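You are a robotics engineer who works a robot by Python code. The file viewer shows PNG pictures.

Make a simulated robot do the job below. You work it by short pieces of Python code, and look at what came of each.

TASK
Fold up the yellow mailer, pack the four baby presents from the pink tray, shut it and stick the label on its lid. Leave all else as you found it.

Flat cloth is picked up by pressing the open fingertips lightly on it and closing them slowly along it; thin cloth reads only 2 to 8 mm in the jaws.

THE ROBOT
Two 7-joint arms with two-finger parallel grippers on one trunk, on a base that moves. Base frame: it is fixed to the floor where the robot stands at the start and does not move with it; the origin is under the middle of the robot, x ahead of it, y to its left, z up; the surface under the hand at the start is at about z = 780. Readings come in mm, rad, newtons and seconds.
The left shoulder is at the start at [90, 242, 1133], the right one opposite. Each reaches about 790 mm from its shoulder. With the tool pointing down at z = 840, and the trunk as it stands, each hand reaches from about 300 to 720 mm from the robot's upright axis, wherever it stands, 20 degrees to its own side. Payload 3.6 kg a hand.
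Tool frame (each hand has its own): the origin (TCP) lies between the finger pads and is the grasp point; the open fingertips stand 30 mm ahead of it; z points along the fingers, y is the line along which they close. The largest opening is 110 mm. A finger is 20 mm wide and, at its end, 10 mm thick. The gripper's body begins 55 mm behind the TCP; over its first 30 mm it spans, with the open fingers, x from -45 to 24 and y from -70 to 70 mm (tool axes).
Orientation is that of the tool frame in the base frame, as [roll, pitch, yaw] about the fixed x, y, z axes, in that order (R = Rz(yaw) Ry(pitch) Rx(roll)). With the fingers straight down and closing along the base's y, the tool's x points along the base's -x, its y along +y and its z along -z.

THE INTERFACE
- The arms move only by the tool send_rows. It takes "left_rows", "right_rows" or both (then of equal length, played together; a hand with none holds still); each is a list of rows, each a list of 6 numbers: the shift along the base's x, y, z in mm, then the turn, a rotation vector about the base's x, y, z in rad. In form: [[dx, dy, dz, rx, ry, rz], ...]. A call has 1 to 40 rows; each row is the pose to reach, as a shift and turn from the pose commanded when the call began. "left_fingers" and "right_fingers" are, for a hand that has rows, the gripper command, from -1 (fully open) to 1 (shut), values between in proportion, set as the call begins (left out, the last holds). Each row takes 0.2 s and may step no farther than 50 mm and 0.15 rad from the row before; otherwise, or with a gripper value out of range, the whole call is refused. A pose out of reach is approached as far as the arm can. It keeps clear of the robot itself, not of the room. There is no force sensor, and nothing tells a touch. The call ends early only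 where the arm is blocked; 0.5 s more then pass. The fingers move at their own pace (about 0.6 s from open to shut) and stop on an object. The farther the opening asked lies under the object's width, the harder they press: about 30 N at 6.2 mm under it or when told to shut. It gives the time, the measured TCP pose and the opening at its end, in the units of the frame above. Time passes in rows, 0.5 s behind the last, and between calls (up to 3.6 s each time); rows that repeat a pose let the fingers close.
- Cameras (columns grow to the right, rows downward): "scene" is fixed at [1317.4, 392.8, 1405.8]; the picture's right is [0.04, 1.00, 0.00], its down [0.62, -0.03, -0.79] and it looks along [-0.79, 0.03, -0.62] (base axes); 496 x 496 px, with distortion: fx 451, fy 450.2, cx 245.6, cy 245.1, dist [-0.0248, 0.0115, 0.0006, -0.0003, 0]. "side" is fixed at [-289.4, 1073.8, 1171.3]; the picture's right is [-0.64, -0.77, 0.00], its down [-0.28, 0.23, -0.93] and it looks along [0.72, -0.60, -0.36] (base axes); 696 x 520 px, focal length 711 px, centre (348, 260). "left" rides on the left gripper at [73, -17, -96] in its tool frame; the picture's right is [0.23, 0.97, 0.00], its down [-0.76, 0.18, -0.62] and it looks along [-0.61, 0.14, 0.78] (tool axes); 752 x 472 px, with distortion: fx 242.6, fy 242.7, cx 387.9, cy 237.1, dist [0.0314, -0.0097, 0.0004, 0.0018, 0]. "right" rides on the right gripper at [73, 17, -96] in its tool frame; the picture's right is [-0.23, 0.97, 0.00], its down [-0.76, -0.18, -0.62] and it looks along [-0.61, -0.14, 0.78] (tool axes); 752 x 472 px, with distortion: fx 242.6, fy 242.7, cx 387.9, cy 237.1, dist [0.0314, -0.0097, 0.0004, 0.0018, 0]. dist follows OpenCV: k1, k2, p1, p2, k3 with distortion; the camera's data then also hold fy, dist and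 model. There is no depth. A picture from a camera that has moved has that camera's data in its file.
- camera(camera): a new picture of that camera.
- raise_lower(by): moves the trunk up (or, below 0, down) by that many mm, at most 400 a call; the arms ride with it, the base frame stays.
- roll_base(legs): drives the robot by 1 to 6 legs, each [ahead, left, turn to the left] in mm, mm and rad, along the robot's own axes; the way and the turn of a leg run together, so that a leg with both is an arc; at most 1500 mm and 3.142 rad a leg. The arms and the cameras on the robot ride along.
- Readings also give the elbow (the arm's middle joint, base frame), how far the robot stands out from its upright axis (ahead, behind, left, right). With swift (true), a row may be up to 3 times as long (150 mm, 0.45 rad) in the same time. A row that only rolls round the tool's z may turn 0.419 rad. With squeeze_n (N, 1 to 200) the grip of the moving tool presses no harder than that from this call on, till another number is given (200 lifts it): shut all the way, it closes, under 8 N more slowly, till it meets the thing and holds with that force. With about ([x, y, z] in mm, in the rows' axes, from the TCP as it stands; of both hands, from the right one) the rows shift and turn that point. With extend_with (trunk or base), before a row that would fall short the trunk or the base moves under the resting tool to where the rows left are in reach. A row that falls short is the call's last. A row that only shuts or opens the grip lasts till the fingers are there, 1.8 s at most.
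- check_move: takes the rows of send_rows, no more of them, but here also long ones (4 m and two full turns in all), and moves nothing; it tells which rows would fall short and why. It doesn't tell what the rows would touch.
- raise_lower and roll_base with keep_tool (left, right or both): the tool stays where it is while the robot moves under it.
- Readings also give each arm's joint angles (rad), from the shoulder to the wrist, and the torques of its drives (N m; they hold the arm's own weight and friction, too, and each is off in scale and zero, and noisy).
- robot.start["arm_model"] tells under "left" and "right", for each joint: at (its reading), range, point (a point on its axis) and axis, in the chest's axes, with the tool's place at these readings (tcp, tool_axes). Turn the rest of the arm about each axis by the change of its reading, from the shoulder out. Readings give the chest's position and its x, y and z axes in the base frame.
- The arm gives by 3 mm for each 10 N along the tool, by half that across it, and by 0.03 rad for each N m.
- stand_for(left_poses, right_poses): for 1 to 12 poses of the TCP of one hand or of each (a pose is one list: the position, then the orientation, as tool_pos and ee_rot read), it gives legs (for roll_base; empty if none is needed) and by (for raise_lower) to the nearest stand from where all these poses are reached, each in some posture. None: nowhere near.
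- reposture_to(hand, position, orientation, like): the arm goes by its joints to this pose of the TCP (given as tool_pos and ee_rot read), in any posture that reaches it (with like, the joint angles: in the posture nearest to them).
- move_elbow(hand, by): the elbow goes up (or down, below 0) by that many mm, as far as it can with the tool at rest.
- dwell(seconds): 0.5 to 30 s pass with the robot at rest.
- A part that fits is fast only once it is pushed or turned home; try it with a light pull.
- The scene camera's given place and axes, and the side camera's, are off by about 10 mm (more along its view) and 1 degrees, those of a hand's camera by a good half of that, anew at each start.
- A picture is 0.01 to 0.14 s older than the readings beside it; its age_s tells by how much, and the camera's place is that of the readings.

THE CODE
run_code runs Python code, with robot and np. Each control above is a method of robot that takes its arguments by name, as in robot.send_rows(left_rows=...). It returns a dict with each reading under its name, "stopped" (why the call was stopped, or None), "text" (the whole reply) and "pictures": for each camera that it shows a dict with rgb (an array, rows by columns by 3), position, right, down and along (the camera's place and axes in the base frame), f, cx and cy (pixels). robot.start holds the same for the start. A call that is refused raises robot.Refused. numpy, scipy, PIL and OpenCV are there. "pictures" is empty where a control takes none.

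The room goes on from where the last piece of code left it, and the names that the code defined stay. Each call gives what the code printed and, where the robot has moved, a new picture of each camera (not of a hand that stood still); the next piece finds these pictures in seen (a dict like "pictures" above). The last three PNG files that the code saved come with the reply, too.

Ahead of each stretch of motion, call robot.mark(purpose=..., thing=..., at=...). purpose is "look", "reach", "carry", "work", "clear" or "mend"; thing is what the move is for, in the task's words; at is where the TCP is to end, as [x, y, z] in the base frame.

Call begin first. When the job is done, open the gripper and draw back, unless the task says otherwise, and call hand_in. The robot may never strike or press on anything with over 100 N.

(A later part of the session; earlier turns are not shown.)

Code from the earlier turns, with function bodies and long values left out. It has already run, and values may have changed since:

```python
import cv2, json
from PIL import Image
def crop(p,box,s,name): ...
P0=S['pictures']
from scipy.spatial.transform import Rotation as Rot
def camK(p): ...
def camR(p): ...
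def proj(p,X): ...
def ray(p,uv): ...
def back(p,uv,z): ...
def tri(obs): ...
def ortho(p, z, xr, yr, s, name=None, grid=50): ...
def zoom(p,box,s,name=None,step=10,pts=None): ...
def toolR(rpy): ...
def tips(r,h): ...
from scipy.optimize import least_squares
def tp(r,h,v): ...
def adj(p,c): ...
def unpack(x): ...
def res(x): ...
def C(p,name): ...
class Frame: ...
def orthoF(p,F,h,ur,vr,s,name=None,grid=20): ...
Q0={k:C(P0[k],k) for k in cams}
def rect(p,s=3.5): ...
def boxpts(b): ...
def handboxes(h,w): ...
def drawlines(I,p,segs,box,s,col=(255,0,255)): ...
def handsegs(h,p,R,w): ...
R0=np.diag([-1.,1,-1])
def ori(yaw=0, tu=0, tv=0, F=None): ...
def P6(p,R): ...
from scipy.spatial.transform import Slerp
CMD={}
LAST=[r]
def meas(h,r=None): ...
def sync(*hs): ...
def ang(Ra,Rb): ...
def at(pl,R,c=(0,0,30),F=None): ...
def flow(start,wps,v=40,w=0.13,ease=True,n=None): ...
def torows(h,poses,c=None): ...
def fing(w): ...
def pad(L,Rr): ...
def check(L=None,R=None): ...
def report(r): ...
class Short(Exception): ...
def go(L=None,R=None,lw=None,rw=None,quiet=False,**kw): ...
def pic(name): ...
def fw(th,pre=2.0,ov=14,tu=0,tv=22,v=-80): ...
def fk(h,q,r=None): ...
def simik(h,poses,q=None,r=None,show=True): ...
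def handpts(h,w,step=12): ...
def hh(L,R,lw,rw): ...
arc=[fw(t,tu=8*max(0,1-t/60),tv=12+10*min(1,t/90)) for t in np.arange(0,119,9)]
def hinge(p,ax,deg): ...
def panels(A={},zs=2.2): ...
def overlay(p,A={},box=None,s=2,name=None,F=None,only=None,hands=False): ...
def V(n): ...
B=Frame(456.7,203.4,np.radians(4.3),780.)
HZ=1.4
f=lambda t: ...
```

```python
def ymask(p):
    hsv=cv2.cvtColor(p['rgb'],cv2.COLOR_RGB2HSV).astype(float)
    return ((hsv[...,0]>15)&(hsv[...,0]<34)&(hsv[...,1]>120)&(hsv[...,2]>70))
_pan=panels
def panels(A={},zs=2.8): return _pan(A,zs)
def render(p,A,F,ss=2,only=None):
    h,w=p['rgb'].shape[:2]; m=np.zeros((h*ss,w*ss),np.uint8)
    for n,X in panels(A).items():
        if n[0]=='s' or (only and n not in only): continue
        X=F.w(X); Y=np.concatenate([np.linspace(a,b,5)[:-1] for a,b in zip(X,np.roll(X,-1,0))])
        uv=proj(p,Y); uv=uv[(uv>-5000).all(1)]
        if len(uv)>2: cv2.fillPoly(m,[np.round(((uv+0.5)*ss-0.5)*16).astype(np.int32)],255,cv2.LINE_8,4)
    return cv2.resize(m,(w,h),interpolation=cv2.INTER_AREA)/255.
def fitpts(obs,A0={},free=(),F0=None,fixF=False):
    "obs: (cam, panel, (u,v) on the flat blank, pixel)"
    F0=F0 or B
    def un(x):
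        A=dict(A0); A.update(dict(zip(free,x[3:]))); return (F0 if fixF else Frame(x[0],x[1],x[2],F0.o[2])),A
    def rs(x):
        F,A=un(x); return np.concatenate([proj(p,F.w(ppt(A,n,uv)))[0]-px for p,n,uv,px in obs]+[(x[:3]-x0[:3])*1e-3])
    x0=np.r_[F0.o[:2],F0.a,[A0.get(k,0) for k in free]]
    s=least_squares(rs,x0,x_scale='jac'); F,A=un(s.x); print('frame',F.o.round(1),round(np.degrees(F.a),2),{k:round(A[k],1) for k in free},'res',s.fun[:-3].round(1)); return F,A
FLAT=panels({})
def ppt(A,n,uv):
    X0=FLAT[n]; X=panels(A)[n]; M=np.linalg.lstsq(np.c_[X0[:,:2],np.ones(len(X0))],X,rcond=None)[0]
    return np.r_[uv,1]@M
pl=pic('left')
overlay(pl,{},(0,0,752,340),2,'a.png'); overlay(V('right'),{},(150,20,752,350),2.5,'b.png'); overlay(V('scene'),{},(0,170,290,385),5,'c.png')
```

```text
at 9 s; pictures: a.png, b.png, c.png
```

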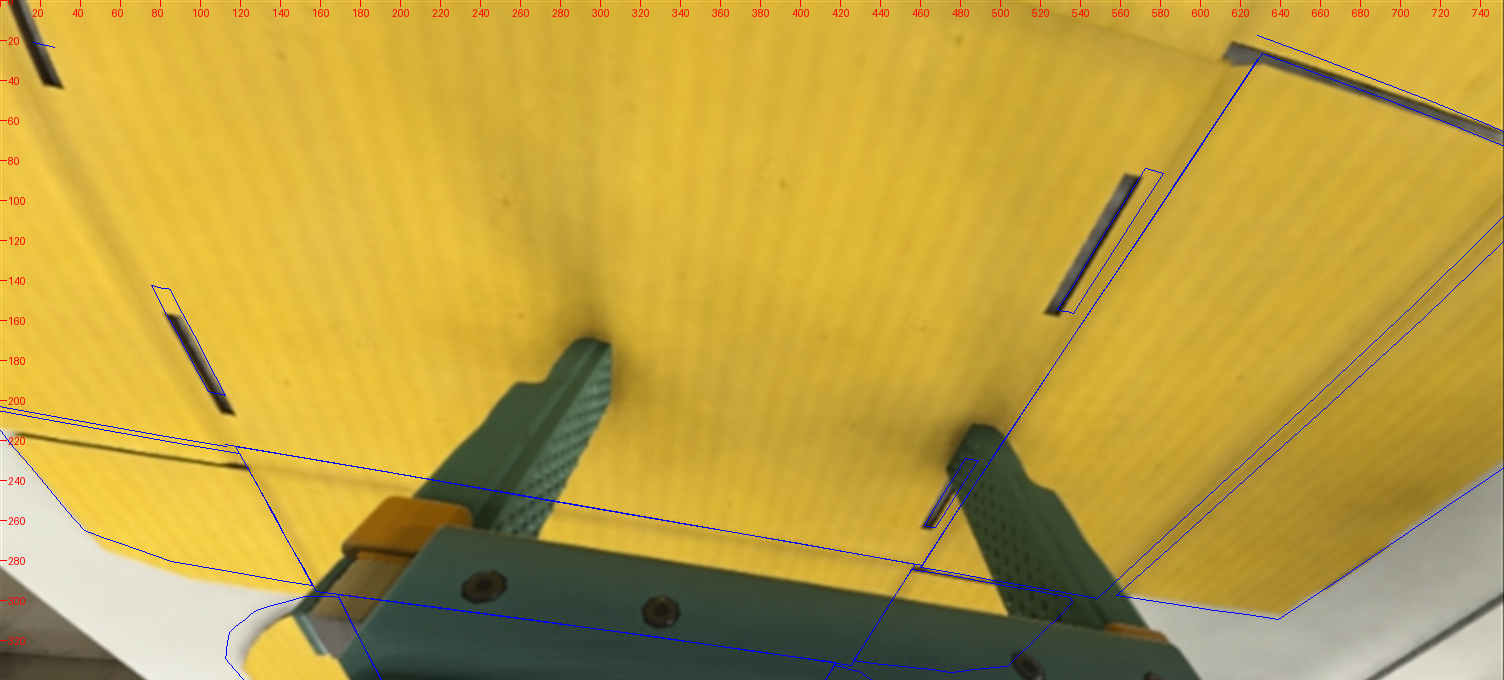

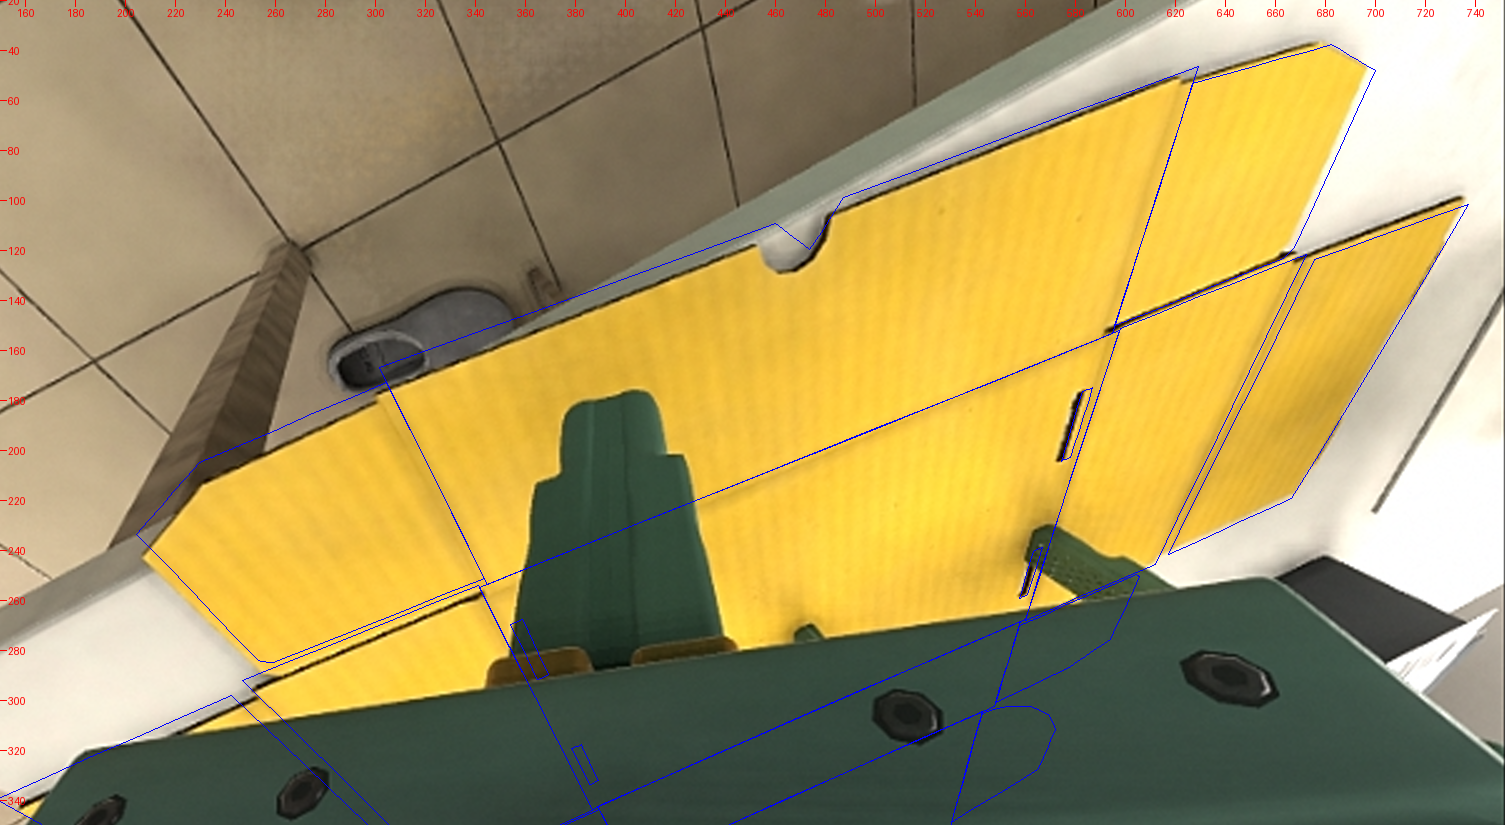

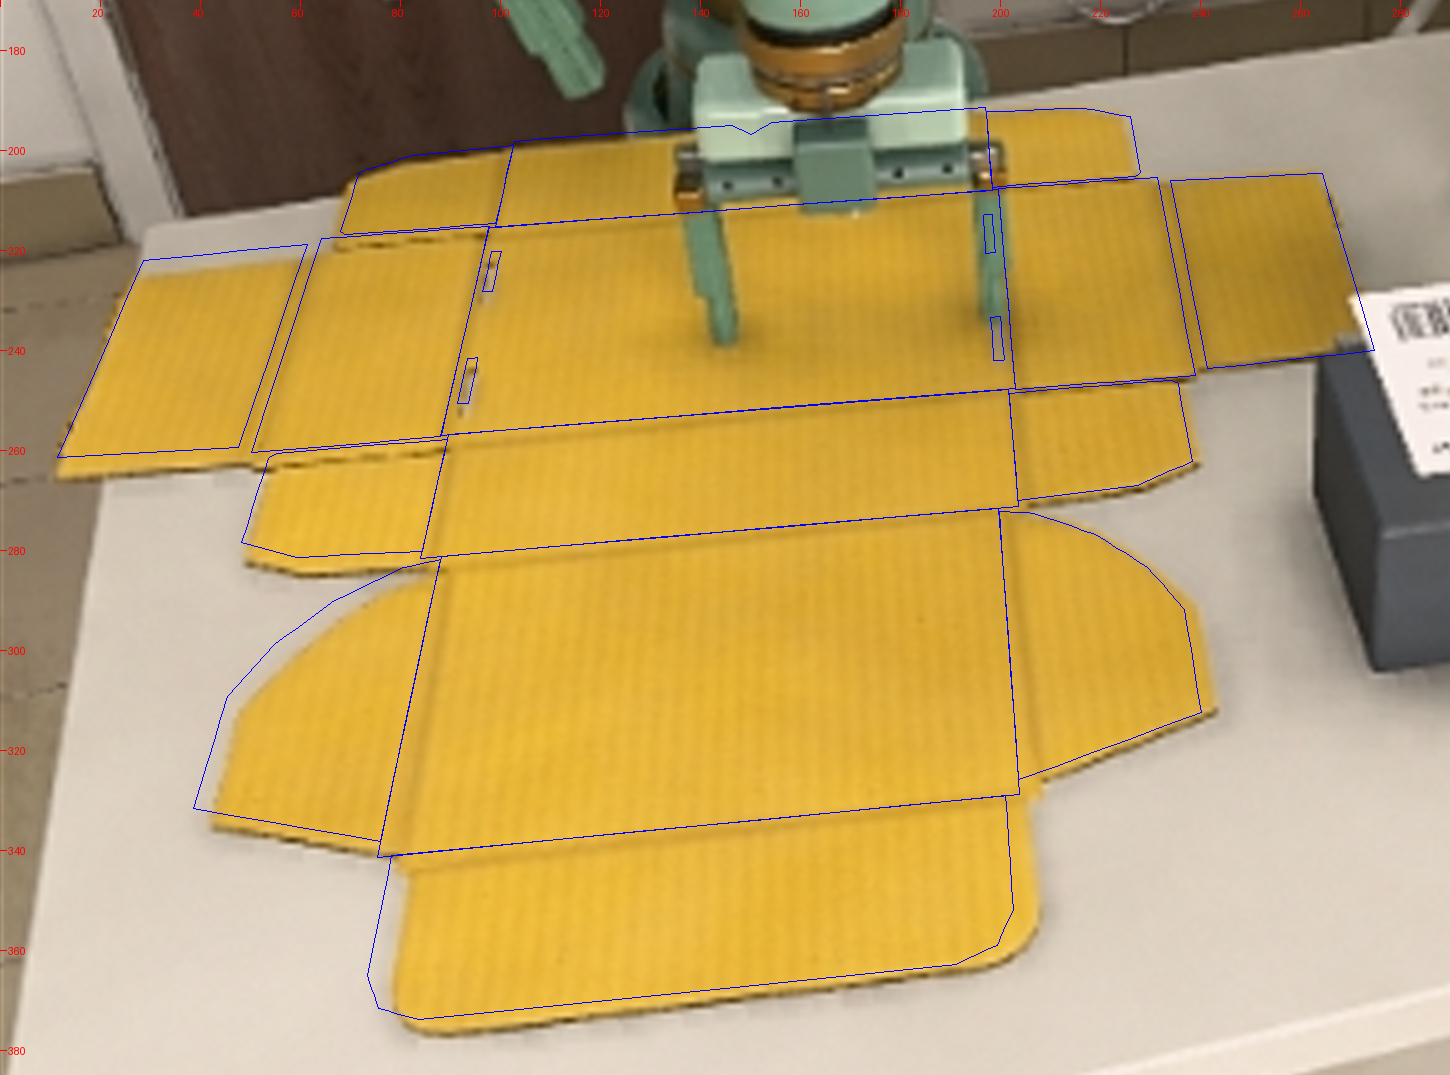

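```python
pr=V('right')
obs=[(pl,'base',(-58,116.8),(566,88)),(pl,'base',(-25.5,116.8),(526,157)),(pl,'base',(58,116.8),(464,264.5)),(pl,'base',(25.5,-116.8),(86,157.5)),(pl,'base',(58,-116.8),(114,207)),(pl,'base',(-25.5,-116.8),(27,43.5)),
(pr,'F',(-157,-120),(300.4,179.6)),(pr,'F',(-157,120),(621.6,51.6)),(pr,'base',(-58,116.8),(583.6,176.4)),(pr,'base',(-25.5,116.8),(574.4,204.4))]
F1,A1=fitpts(obs,free=('F',))
a=zoom(P0['side'],(400,200,620,300),6); b=zoom(seen['side'],(400,200,620,300),6)
Image.fromarray(np.r_[np.array(a),np.array(b)]).save('a.png')
zoom(pr,(420,30,700,160),5,'b.png')
```

```text
frame [461.5 202.3 780. ] 5.76 {'F': np.float64(-0.3)} res [ 2.8  0.3  1.3  0.9  0.   0.5 -0.  -0.2  0.2  0.2 -0.9 -0.5 -1.1  1.3 -0.5  0.4 -1.7  2.1 -0.3  1.5]
at 9 s; pictures: a.png, b.png
```

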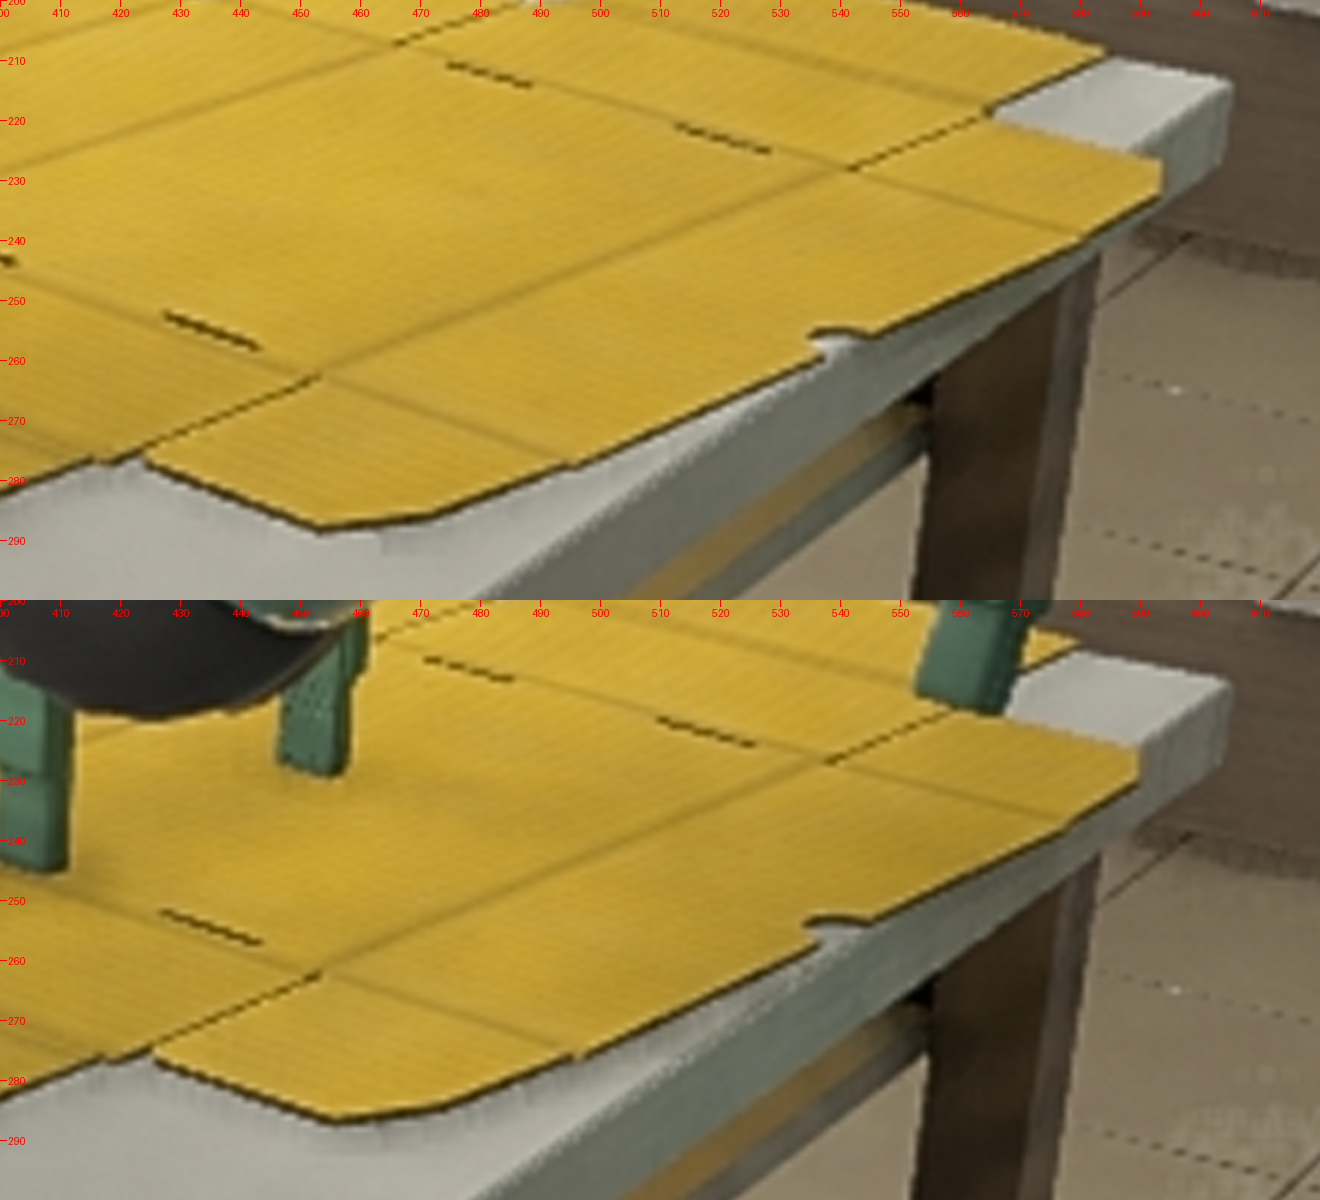

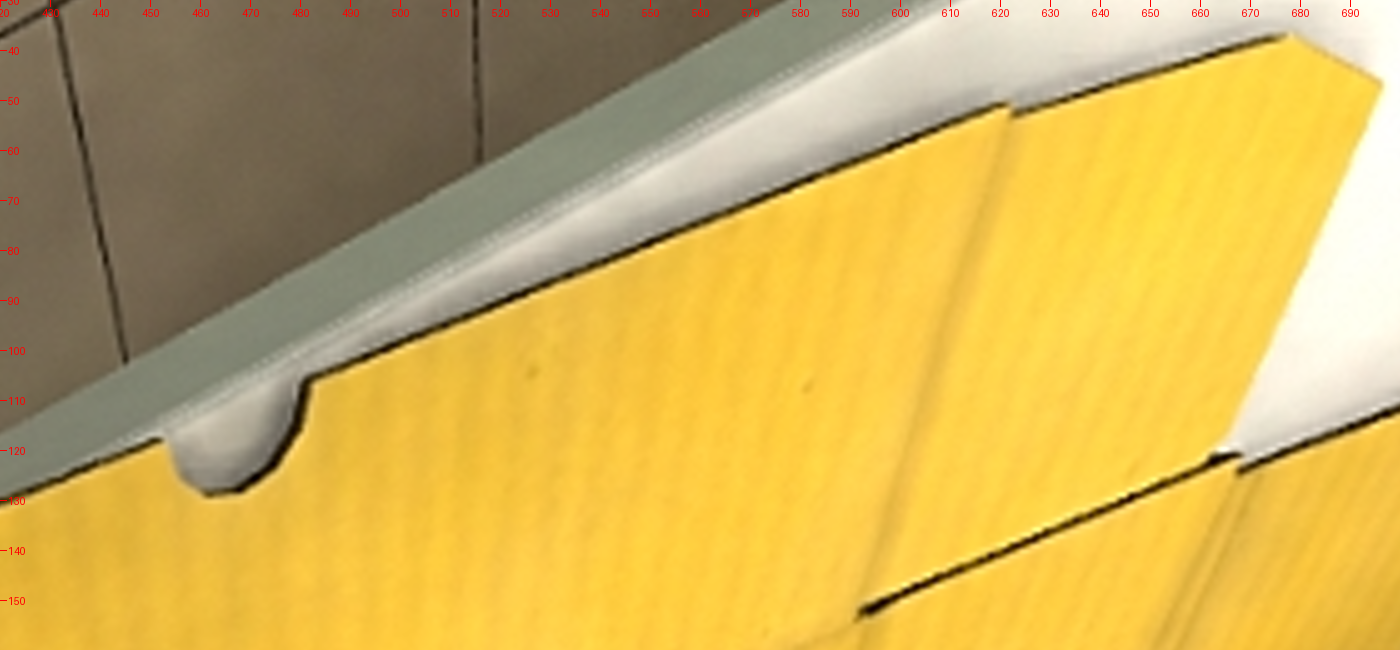

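```python
B=F1
def rx(a): return Rot.from_euler('x',a,degrees=True).as_matrix()
def ry(a): return Rot.from_euler('y',a,degrees=True).as_matrix()
def rz(a): return Rot.from_euler('z',a,degrees=True).as_matrix()
def ori2(tu=0,tv=0,yaw=0): return B.R@ry(-tu)@rx(tv)@rz(yaw)@R0
TC=np.array([369.3,-94.5,780]); ta=np.radians(13.2); TN=np.array([np.cos(ta),np.sin(ta),0]); TE=np.array([-np.sin(ta),np.cos(ta),0])
print('table edge seen',[ ((x-TC)@TN).round(1) for x in back(pr,[(420,132),(500,91),(590,41),(160,274)],780)])
for v in(-190,-120,-100,-60,0): print(v,'overhang',-(B.w((-157,v,0))-TC)@TN)
def tablegap(h,poses,w):
    a=handpts(h,w,6); out=[]
    for p,R in poses:
        X=a@R.T+p-TC; d=np.c_[-X@TN,-X@TE,X[:,2]]
        out.append(np.where((d<0).all(1),d.max(1),np.linalg.norm(np.maximum(d,0),axis=1)).min())
    print('table gap',np.round(out).astype(int))
def fw(th,tu0=50,tv0=42,ov=13,v=-105,d=(0,0)):
    t=np.radians(th); k=min(1,th/90); R=ori2(tu=tu0*(1-k),tv=tv0+(25-tv0)*k); ov=ov+3*k
    if th<=90: return at((-79-78*np.cos(t)-HZ*np.sin(t)+d[0],v+15*k,HZ+78*np.sin(t)-HZ*np.cos(t)+d[1]),R,(-10,0,30-ov))
    rr=78-ov*np.cos(np.radians(25))
    return at((-79-rr*np.cos(t)-HZ*np.sin(t),v+15,HZ+rr*np.sin(t)-HZ*np.cos(t)+3*min(1,(th-90)/20)),R,(-10,0,30))
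for tv0 in(35,45,55):
    a=fw(0,tv0=tv0,d=(-20,-4)); mid=at((-178,-115,30),Slerp([0,1],Rot.from_matrix([CMD['right'][1],a[1]]))(0.65).as_matrix())
    Rp=flow(CMD['right'],[mid,a,fw(0,tv0=tv0,d=(-1,-3))],v=25)
    arc=[fw(t,tv0=tv0) for t in np.arange(0,121,10)]
    simik('right',Rp+arc); check(R=Rp+arc); tablegap('right',Rp+arc,0)
```

```text
table edge seen [np.float64(-2.3), np.float64(0.1), np.float64(0.3), np.float64(-2.9)]
-190 overhang 22.795394228105852
-120 overhang 13.728788009253492
-100 overhang 11.138329089581351
-60 overhang 5.957411250237195
0 overhang -1.813965508779101
right maxerr 49.2 0.297 margin [0.77 0.97 0.61 0.   0.   1.16 0.  ] qend [ 1.1   0.71 -1.06  1.99 -2.32  1.69 -2.58]
right hand would fall short: row 3, 4, 5, 6, 7, 8, 9, 10, 11, 12, 13, 14, 15 (row 3: joint 4 at its end (1 is at the shoulder); short by 7.0 mm and 0.052 rad; another posture of the arm reaches the last pose; with extend_with the robot looks for a place from which the rows are in reach)
table gap [41 42 42 43 42 37 23 20 17  0 -1  2  9 16 26 36 45 52 58 61 61 60 56]
right maxerr 32.2 0.079 margin [0.99 1.03 0.6  0.   0.   0.94 0.29] qend [ 0.94  0.62 -0.85  1.99 -2.5   1.9  -2.72]
right hand would fall short: row 4, 5, 6, 7, 8, 9, 10, 11, 12, 13 (row 4: joint 4 at its end (1 is at the shoulder); short by 14.0 mm and 0.105 rad; another posture of the arm reaches the last pose; with extend_with the robot looks for a place from which the rows are in reach)
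table gap [41 41 42 42 41 39 31 21 20 16  0 -1  2  8 16 26 36 45 52 58 61 61 60 56]
right maxerr 16.7 0.037 margin [1.32 1.19 0.62 0.   0.   1.58 0.64] qend [ 1.5   0.79 -1.56  1.99 -1.99  1.28 -2.37]
right hand would fall short: row 4, 5, 6, 7 (row 4: joint 4 at its end (1 is at the shoulder); short by 12.0 mm and 0.105 rad; another posture of the arm reaches the last pose; with extend_with the robot looks for a place from which the rows are in reach)
table gap [41 41 41 41 41 39 31 21 20 17  0 -1  2  9 16 26 36 45 52 58 61 61 60 56]
at 9 s; pictures: scene, side
```

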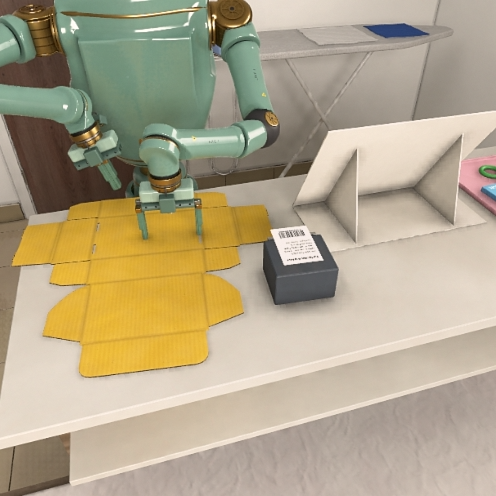

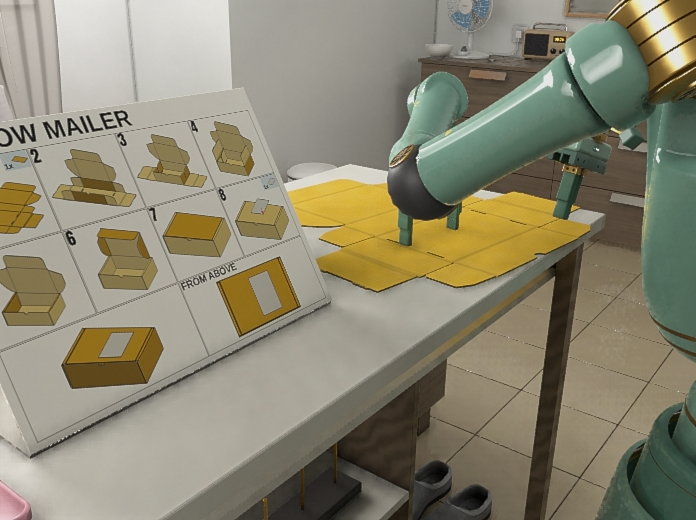

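```python
def handboxes(h,w):
    s=-1 if h=='left' else 1; w=w/2
    return [((-10,10),(w,w+10),(5,30)),((-10,10),(-w-10,-w),(5,30)),((-10,10),(w,w+14),(-55,5)),((-10,10),(-w-14,-w),(-55,5)),
      ((-12,12),(w,w+16),(-70,-47)),((-12,12),(-w-16,-w),(-70,-47)),
      ((-22,22),(-57,57),(-102,-55)),((-45,-22),(-15,15),(-92,-55)),((-38,38),(-38,38),(-230,-102)),((30,88),(s*17-18,s*17+18),(-118,-88))]
from matplotlib.path import Path as MPath
def polydist(X,Pg):
    n=np.cross(Pg[1]-Pg[0],Pg[2]-Pg[1]); n/=np.linalg.norm(n); e1=(Pg[1]-Pg[0])/np.linalg.norm(Pg[1]-Pg[0]); e2=np.cross(n,e1)
    Y=(X-Pg[0])@np.array([e1,e2,n]).T; G=((Pg-Pg[0])@np.array([e1,e2]).T)
    ins=np.ones(len(X),bool); d=np.full(len(X),1e9); cnt=np.zeros(len(X),int)
    for a,b in zip(G,np.roll(G,-1,0)):
        t=np.clip((Y[:,:2]-a)@(b-a)/((b-a)@(b-a)),0,1); d=np.minimum(d,np.linalg.norm(Y[:,:2]-a-t[:,None]*(b-a),axis=1))
        if a[1]!=b[1]: cnt+=((a[1]>Y[:,1])!=(b[1]>Y[:,1]))&(Y[:,0]<a[0]+(Y[:,1]-a[1])*(b[0]-a[0])/(b[1]-a[1]))
    d[cnt%2==1]=0
    return np.hypot(d,Y[:,2])
_HP={}
def HP(h,w,step=5):
    k=(h,round(w),step)
    if k not in _HP: _HP[k]=handpts(h,w,step)
    return _HP[k]
def pgap(h,poses,w,As,zmax=10,skip=(),show=True):
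    "gap of the hand (behind tool z=zmax) to the panels"
    out=[]
    for i,(p,R) in enumerate(poses):
        a=HP(h,w[i] if np.ndim(w) else w); a=a[a[:,2]<=zmax]
        A=As[min(i,len(As)-1)] if isinstance(As,list) else As; X=B.l(a@R.T+p)
        d={n:polydist(X,Pg).min()-1.4 for n,Pg in panels(A,HZ).items() if n[0]!='s' and n not in skip}; n=min(d,key=d.get); out.append((n,int(round(d[n]))))
    if show: print('panel gap',' '.join(f'{n}:{d}' for n,d in out))
    return out
def fw(th,tu0=55,tv0=55,ov=9,v=-107,d=(0,0)):
    t=np.radians(th); k=min(1,th/90); R=ori2(tu=tu0*(1-k),tv=tv0+(28-tv0)*k**2); ov=ov+(17-ov)*min(1,th/40)
    if th<=90: return at((-79-78*np.cos(t)-HZ*np.sin(t)+d[0],v+15*k,HZ+78*np.sin(t)-HZ*np.cos(t)+d[1]),R,(-10,0,30-ov))
    rr=78-ov*np.cos(np.radians(28))
    return at((-79-rr*np.cos(t)-HZ*np.sin(t),v+15,HZ+rr*np.sin(t)-HZ*np.cos(t)+3*min(1,(th-90)/20)),R,(-10,0,30))
TH=list(np.arange(0,121,10))
for tu0,tv0 in((55,55),(55,50),(62,52)):
    a=fw(0,tu0,tv0,d=(-16,-8)); mid=at((-172,-110,25),ori2(tu=8,tv=tv0))
    Rp=flow(CMD['right'],[mid,a,fw(0,tu0,tv0,d=(-1,-3))],v=25)
    arc=[fw(t,tu0,tv0) for t in TH]
    simik('right',Rp+arc); check(R=Rp+arc); tablegap('right',Rp+arc,0); pgap('right',Rp+arc,0,[{'F':0}]*len(Rp)+[{'F':t} for t in TH],zmax=-10)
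```

```text
Traceback (most recent call last):
  File "code19", line 7, in <module>
    from matplotlib.path import Path as MPath
ModuleNotFoundError: No module named 'matplotlib'
at 9 s; pictures: none, as the robot has not moved
```

```python
def polydist(X,Pg):
    n=np.cross(Pg[1]-Pg[0],Pg[2]-Pg[1]); n/=np.linalg.norm(n); e1=(Pg[1]-Pg[0])/np.linalg.norm(Pg[1]-Pg[0]); e2=np.cross(n,e1)
    Y=(X-Pg[0])@np.array([e1,e2,n]).T; G=((Pg-Pg[0])@np.array([e1,e2]).T)
    d=np.full(len(X),1e9); cnt=np.zeros(len(X),int)
    for a,b in zip(G,np.roll(G,-1,0)):
        t=np.clip((Y[:,:2]-a)@(b-a)/((b-a)@(b-a)),0,1); d=np.minimum(d,np.linalg.norm(Y[:,:2]-a-t[:,None]*(b-a),axis=1))
        if abs(a[1]-b[1])>1e-9: cnt+=((a[1]>Y[:,1])!=(b[1]>Y[:,1]))&(Y[:,0]<a[0]+(Y[:,1]-a[1])*(b[0]-a[0])/(b[1]-a[1]))
    d[cnt%2==1]=0
    return np.hypot(d,Y[:,2])
_HP={}
def HP(h,w,step=5):
    k=(h,round(w),step)
    if k not in _HP: _HP[k]=handpts(h,w,step)
    return _HP[k]
def pgap(h,poses,w,As,zmax=10,skip=(),show=True):
    out=[]
    for i,(p,R) in enumerate(poses):
        a=HP(h,w[i] if np.ndim(w) else w); a=a[a[:,2]<=zmax]
        A=As[min(i,len(As)-1)] if isinstance(As,list) else As; X=B.l(a@R.T+p)
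        d={n:polydist(X,Pg).min()-1.4 for n,Pg in panels(A,HZ).items() if n[0]!='s' and n not in skip}; n=min(d,key=d.get); out.append((n,int(round(d[n]))))
    if show: print('panel gap',' '.join(f'{n}:{d}' for n,d in out))
    return out
def fw(th,tu0=55,tv0=55,ov=9,v=-107,d=(0,0)):
    t=np.radians(th); k=min(1,th/90); R=ori2(tu=tu0*(1-k),tv=tv0+(28-tv0)*k**2); ov=ov+(17-ov)*min(1,th/40)
    if th<=90: return at((-79-78*np.cos(t)-HZ*np.sin(t)+d[0],v+15*k,HZ+78*np.sin(t)-HZ*np.cos(t)+d[1]),R,(-10,0,30-ov))
    rr=78-ov*np.cos(np.radians(28))
    return at((-79-rr*np.cos(t)-HZ*np.sin(t),v+15,HZ+rr*np.sin(t)-HZ*np.cos(t)+3*min(1,(th-90)/20)),R,(-10,0,30))
TH=list(np.arange(0,121,10))
for tu0,tv0 in((55,55),(55,50),(62,52)):
    a=fw(0,tu0,tv0,d=(-16,-8)); mid=at((-172,-110,25),ori2(tu=8,tv=tv0))
    Rp=flow(CMD['right'],[mid,a,fw(0,tu0,tv0,d=(-1,-3))],v=25)
    arc=[fw(t,tu0,tv0) for t in TH]
    simik('right',Rp+arc); check(R=Rp+arc); tablegap('right',Rp+arc,0); pgap('right',Rp+arc,0,[{'F':0}]*len(Rp)+[{'F':t} for t in TH],zmax=-40)
```

```text
right maxerr 0.1 0.001 margin [1.31 1.19 0.63 0.14 0.22 1.39 0.11] qend [ 1.21  0.79 -1.22  2.   -2.14  1.47 -2.51]
every row is in reach
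table gap [38 36 33 30 27 26 24 19 18 18 18 18 17 17  2  1  3  9 15 24 35 44 51 56 60 60 59 55]
panel gap FR:97 FR:88 FR:78 FR:67 FR:55 FR:43 FR:34 FR:30 FR:26 FR:24 FR:24 FR:25 FR:25 FR:25 FR:12 FR:13 FR:11 FR:11 FR:12 FR:13 FR:17 FR:21 FR:26 FR:32 FR:39 FR:42 FR:45 FR:45
right maxerr 0.2 0.001 margin [1.11 1.2  0.65 0.11 0.   1.65 0.48] qend [ 1.49  0.82 -1.56  1.99 -1.93  1.21 -2.39]
every row is in reach
table gap [38 35 32 29 27 25 20 18 18 18 18 18 17  2  1  3  9 15 24 34 44 51 56 60 60 59 55]
panel gap FR:97 FR:87 FR:77 FR:65 FR:53 FR:42 FR:37 FR:33 FR:30 FR:29 FR:30 FR:31 FR:31 FR:19 FR:20 FR:19 FR:18 FR:18 FR:18 FR:21 FR:24 FR:28 FR:33 FR:39 FR:42 FR:45 FR:45
right maxerr 0.2 0.001 margin [1.1  1.19 0.65 0.11 0.   1.69 0.42] qend [ 1.55  0.82 -1.63  1.99 -1.89  1.16 -2.38]
every row is in reach
table gap [38 35 32 29 27 26 23 19 17 17 17 17 17 16 16  1  0  2  7 14 24 34 43 50 56 60 60 59 55]
panel gap FR:97 FR:88 FR:78 FR:68 FR:56 FR:45 FR:38 FR:34 FR:30 FR:28 FR:27 FR:28 FR:29 FR:30 FR:30 FR:18 FR:18 FR:17 FR:16 FR:16 FR:17 FR:20 FR:23 FR:27 FR:33 FR:39 FR:42 FR:45 FR:45
at 9 s; pictures: scene, side
```

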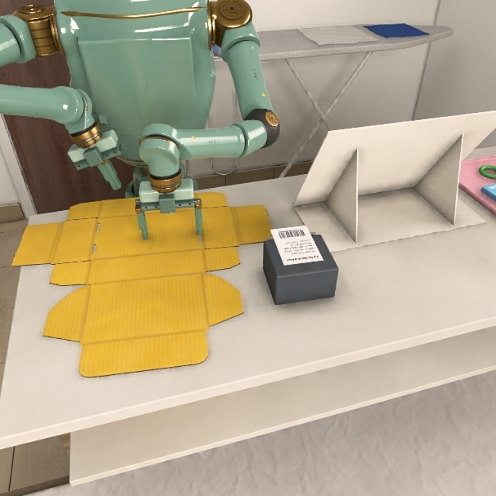

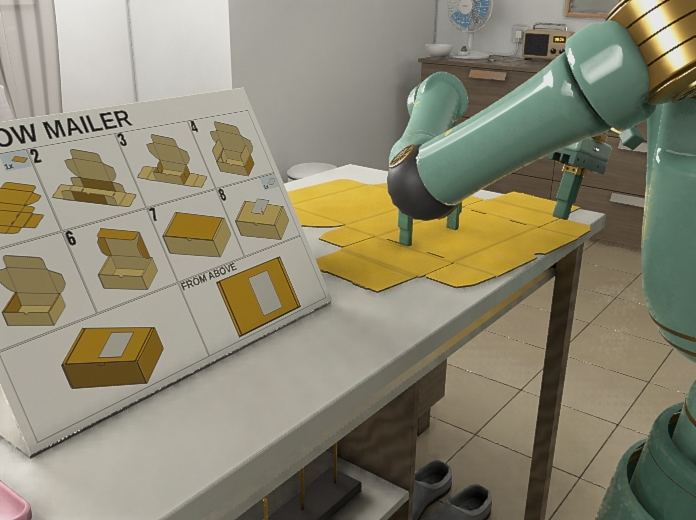

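```python
tu0,tv0=55,52
a=fw(0,tu0,tv0,d=(-14,-7)); mid=at((-172,-110,25),ori2(tu=8,tv=tv0))
Rp=flow(CMD['right'],[mid,a,fw(0,tu0,tv0,d=(-1,-3))],v=30,w=0.145)
Lp=[(CMD['left'][0]+np.array([0,0,-4.]),CMD['left'][1])]
robot.mark(purpose='mend',thing='yellow mailer: get under front wall',at=list(Rp[-1][0]))
r=go(Lp,Rp)
robot.mark(purpose='work',thing='yellow mailer: fold front wall',at=list(fw(120,tu0,tv0)[0]))
r=go(R=[fw(t,tu0,tv0) for t in (3,10,20,30)])
```

```text
left tip [16.  56.9  3. ] err [-1.7 -0.   8.1] [ 0.001 -0.002  0.004] w 109.6 elbow [284.3, 476.5, 949.8] q [1.093, 0.213, -1.021, 1.485, 1.691, -2.288, 1.831] tq [7.92, -1.4, 1.63, 1.05, -0.15, 0.38, -0.15]
right tip [-160.6  -98.6  -13.1] err [-1.3  1.2  1.1] [ 0.006 -0.001  0.003] w 0.0 elbow [93.8, -326.4, 960.2] q [0.108, 1.059, -0.906, 2.185, -2.868, 0.033, -2.41] tq [2.72, 7.04, 4.13, 5.64, -0.05, -0.98, 0.12]
t 11.7 stopped None chest [31.5, 171.6, 1137.4]
left tip [18.6 54.4  3.2] err [ 0.9 -2.5  8.3] [-0.    -0.003  0.012] w 109.7 elbow [284.3, 476.5, 949.8] q [1.093, 0.211, -1.019, 1.484, 1.686, -2.285, 1.836] tq [6.55, -0.47, 0.46, 1.65, 0.58, -0.02, -0.27]
right tip [-150.9  -90.9   23.7] err [-1.3 -0.4 -1.7] [0.002 0.006 0.005] w 0.0 elbow [131.6, -335.7, 975.8] q [0.354, 1.112, -0.953, 2.365, -2.536, 0.487, -2.496] tq [6.96, 6.15, 6.96, 5.83, -0.24, -1.75, 0.06]
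t 13.2 stopped None chest [31.8, 171.1, 1137.5]
at 13 s; pictures: scene, right, side
```

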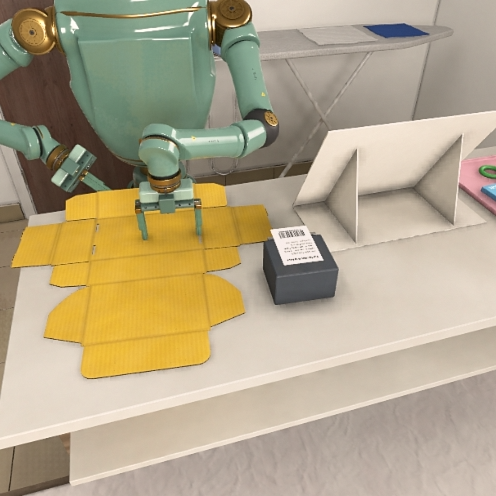

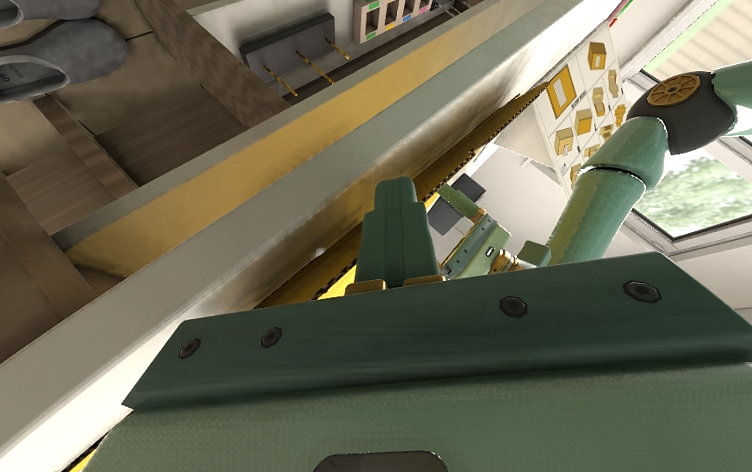

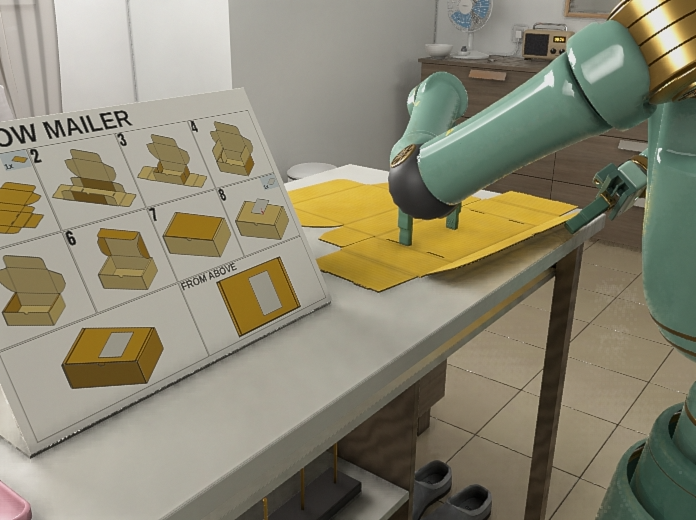

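```python
from scipy.optimize import minimize
def softy(p):
    f=cv2.GaussianBlur(p['rgb'].astype(np.float32),(0,0),0.5); r_,g,b=f[...,0],f[...,1],f[...,2]
    hsv=cv2.cvtColor(p['rgb'],cv2.COLOR_RGB2HSV).astype(float)
    y=np.clip(((r_-b)/(r_+12)-0.25)/0.35,0,1)*(r_>g)*(hsv[...,0]>15)*(hsv[...,0]<34)
    occ=((g>r_+6)&(g>b-2)); occ=cv2.dilate(occ.astype(np.uint8),np.ones((5,5)))>0
    return y,~occ
def autofit(ps,A0,free=(),F0=None,fixF=False,band=9,iters=3):
    F=F0 or B; A=dict(A0); D=[softy(p) for p in ps]
    for it in range(iters):
        def un(x):
            A2=dict(A); A2.update({k:A.get(k,0)+d for k,d in zip(free,x[3:])})
            return (F if fixF else Frame(F.o[0]+x[0],F.o[1]+x[1],F.a+x[2]/200,F.o[2])),A2
        sig=[2.0,1.2,0.8][min(it,2)]; G=lambda m:cv2.GaussianBlur(m.astype(np.float32),(0,0),sig)
        Ms=[]
        for p,(y,ok) in zip(ps,D):
            m=render(p,A,F); e=cv2.dilate(((m>0.02)&(m<0.98)).astype(np.uint8),np.ones((band,band)))>0; Ms.append((e&ok,G(y)))
        def rs(x):
            F2,A2=un(x); return np.r_[np.concatenate([(G(render(p,A2,F2,4))-y)[e] for p,(e,y) in zip(ps,Ms)]),x*0.02]
        x=np.zeros(3+len(free))
        for k in range(3):
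            r0=rs(x); J=np.array([(rs(x+d)-rs(x-d))/2 for d in np.eye(len(x))]).T
            w=1/(1+(r0/0.3)**2); x=x-np.linalg.solve(J.T@(J*w[:,None]),J.T@(w*r0))
        F,A=un(x)
    print('frame',F.o.round(1),round(np.degrees(F.a),2),{k:round(float(A[k]),1) for k in free}); return F,A
print(autofit([Q0['scene'],Q0['side']],{},F0=Frame(456.2,203.4,np.radians(4.3),780.)))
pl=pic('left')
F1,A1=autofit([V('scene'),V('side')],{'F':27},('F',))
overlay(pl,A1,(0,0,752,340),2,'a.png',F1); overlay(V('side'),A1,(270,130,630,310),4,'b.png',F1,hands=True); overlay(V('scene'),A1,(0,150,290,385),5,'c.png',F1)
```

```text
frame [456.6 203.5 780. ] 4.34 {}
(<Frame object at 0x7f981dfb7050>, {})
frame [463.6 202.  780. ] 6.66 {'F': 21.3}
at 13 s; pictures: a.png, b.png, c.png
```

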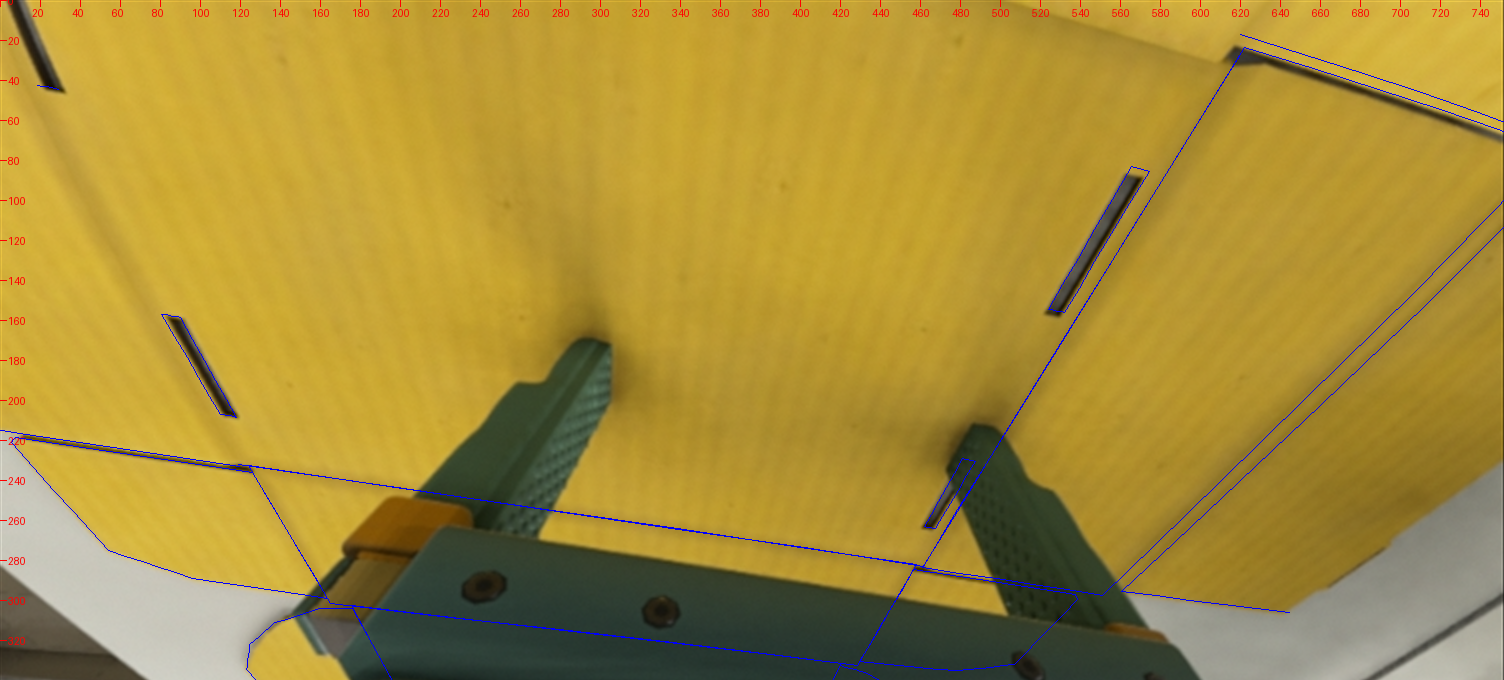

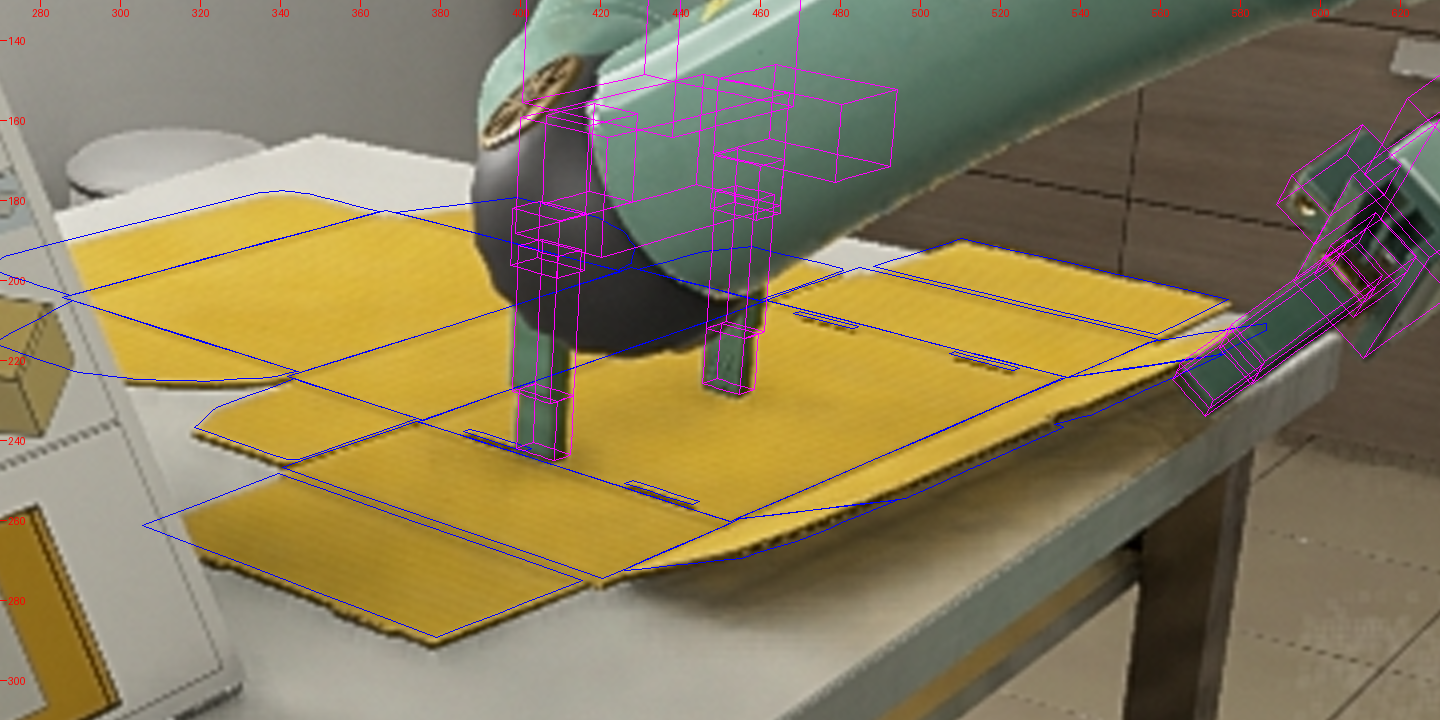

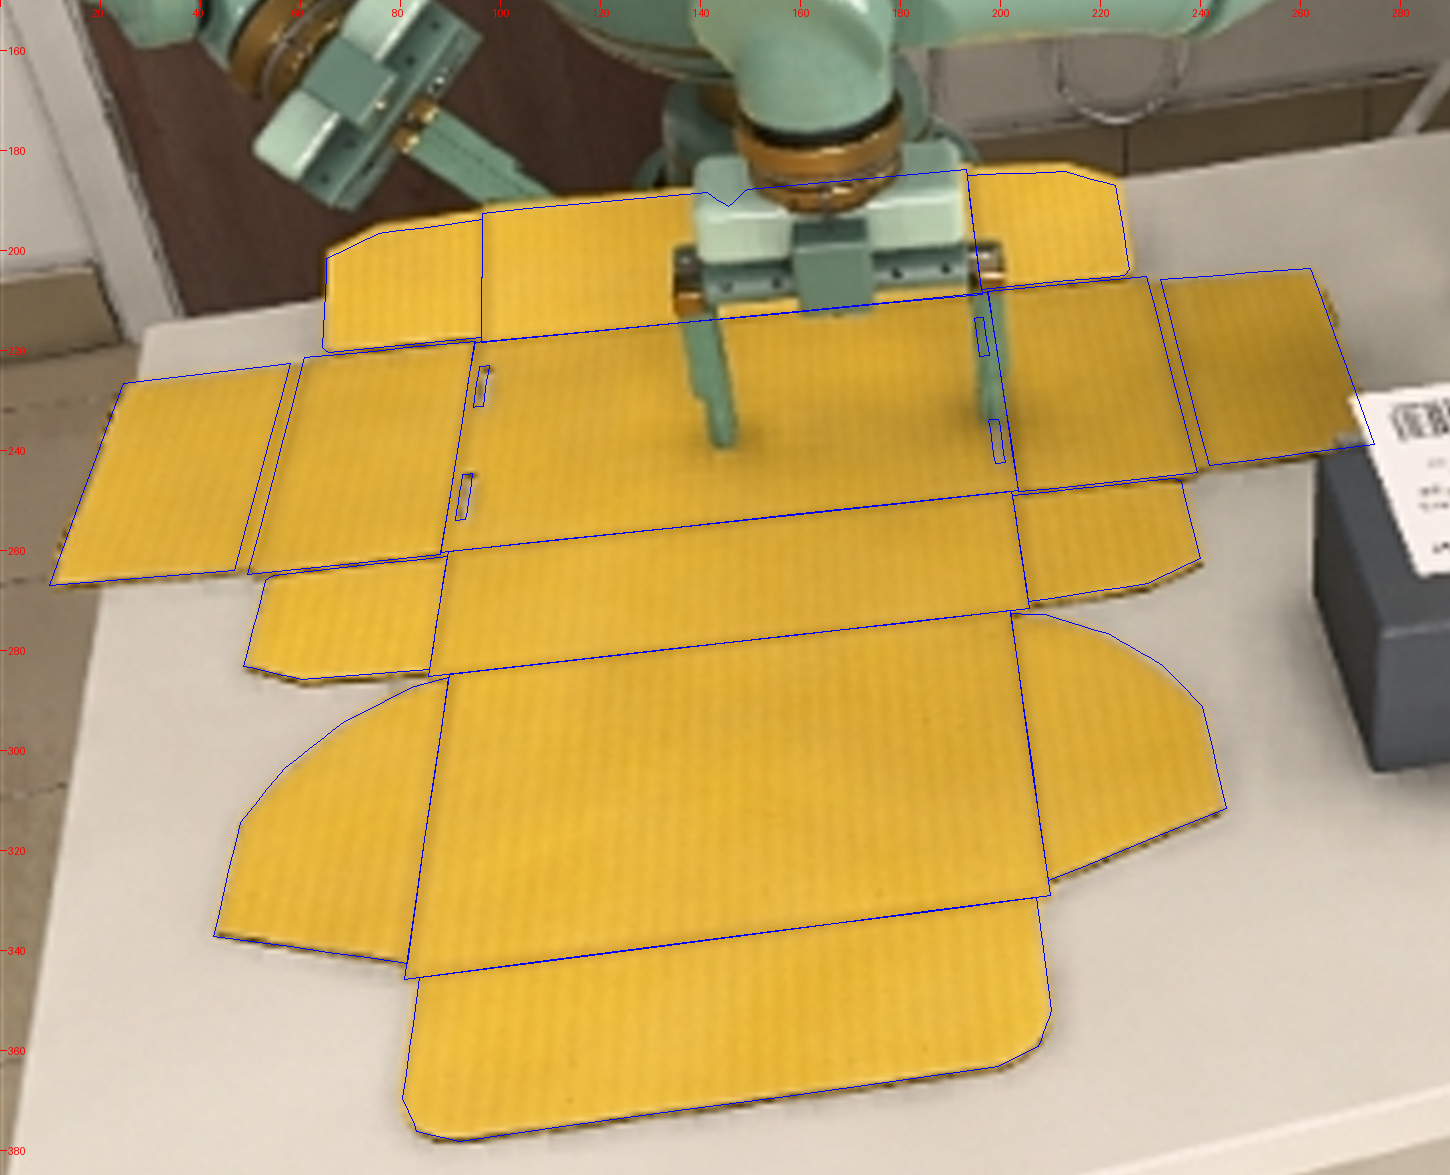

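```python
B=Frame(462.3,202.2,np.radians(6.1),780.)
def fw(th,tu0=55,tv0=52,v=-107):
    t=np.radians(th); k=min(1,th/90); R=ori2(tu=tu0*(1-k),tv=tv0+(28-tv0)*k**2); ov=np.interp(th,[30,50,90],[13,13,17])
    if th<=90: return at((-79-78*np.cos(t)-HZ*np.sin(t),v+15*k,HZ+78*np.sin(t)-HZ*np.cos(t)),R,(-10,0,30-ov))
    rr=78-ov*np.cos(np.radians(28))
    return at((-79-rr*np.cos(t)-HZ*np.sin(t),v+15,HZ+rr*np.sin(t)-HZ*np.cos(t)+3*min(1,(th-90)/20)),R,(-10,0,30))
arc=[fw(t) for t in (38,48,58,68,78,88,99,110,120)]
hh(None,arc,110,0); pgap('left',[meas('left')],110,{'F':120},skip=('base','oL'))
r=go(R=arc)
F1,A1=autofit([V('scene'),V('side')],{'F':118},('F',))
overlay(V('side'),A1,(270,130,630,310),4,'b.png',F1,hands=True)
```

```text
hand gap [145 135 126 119 113 103 101  93  87]
panel gap F:38
left tip [17.6 54.5  3.2] err [ 0.3 -2.5  8.3] [-0.001 -0.005  0.009] w 109.6 elbow [284.3, 476.5, 949.8] q [1.093, 0.213, -1.021, 1.487, 1.686, -2.285, 1.834] tq [6.99, -0.49, 0.55, 0.85, 0.35, -0.23, -0.22]
right tip [-61.3 -90.6  59.8] err [-2.4  1.2 -0. ] [0.01  0.008 0.001] w 0.0 elbow [284.4, -248.9, 995.3] q [1.114, 0.757, -1.094, 1.995, -2.206, 1.571, -2.566] tq [11.3, 3.9, 7.45, 1.47, -0.72, -0.79, 0.16]
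t 15.4 stopped None chest [31.8, 171.4, 1137.5]
frame [463.3 202.5 780. ] 6.56 {'F': 99.9}
at 15 s; pictures: scene, right, side, b.png
```

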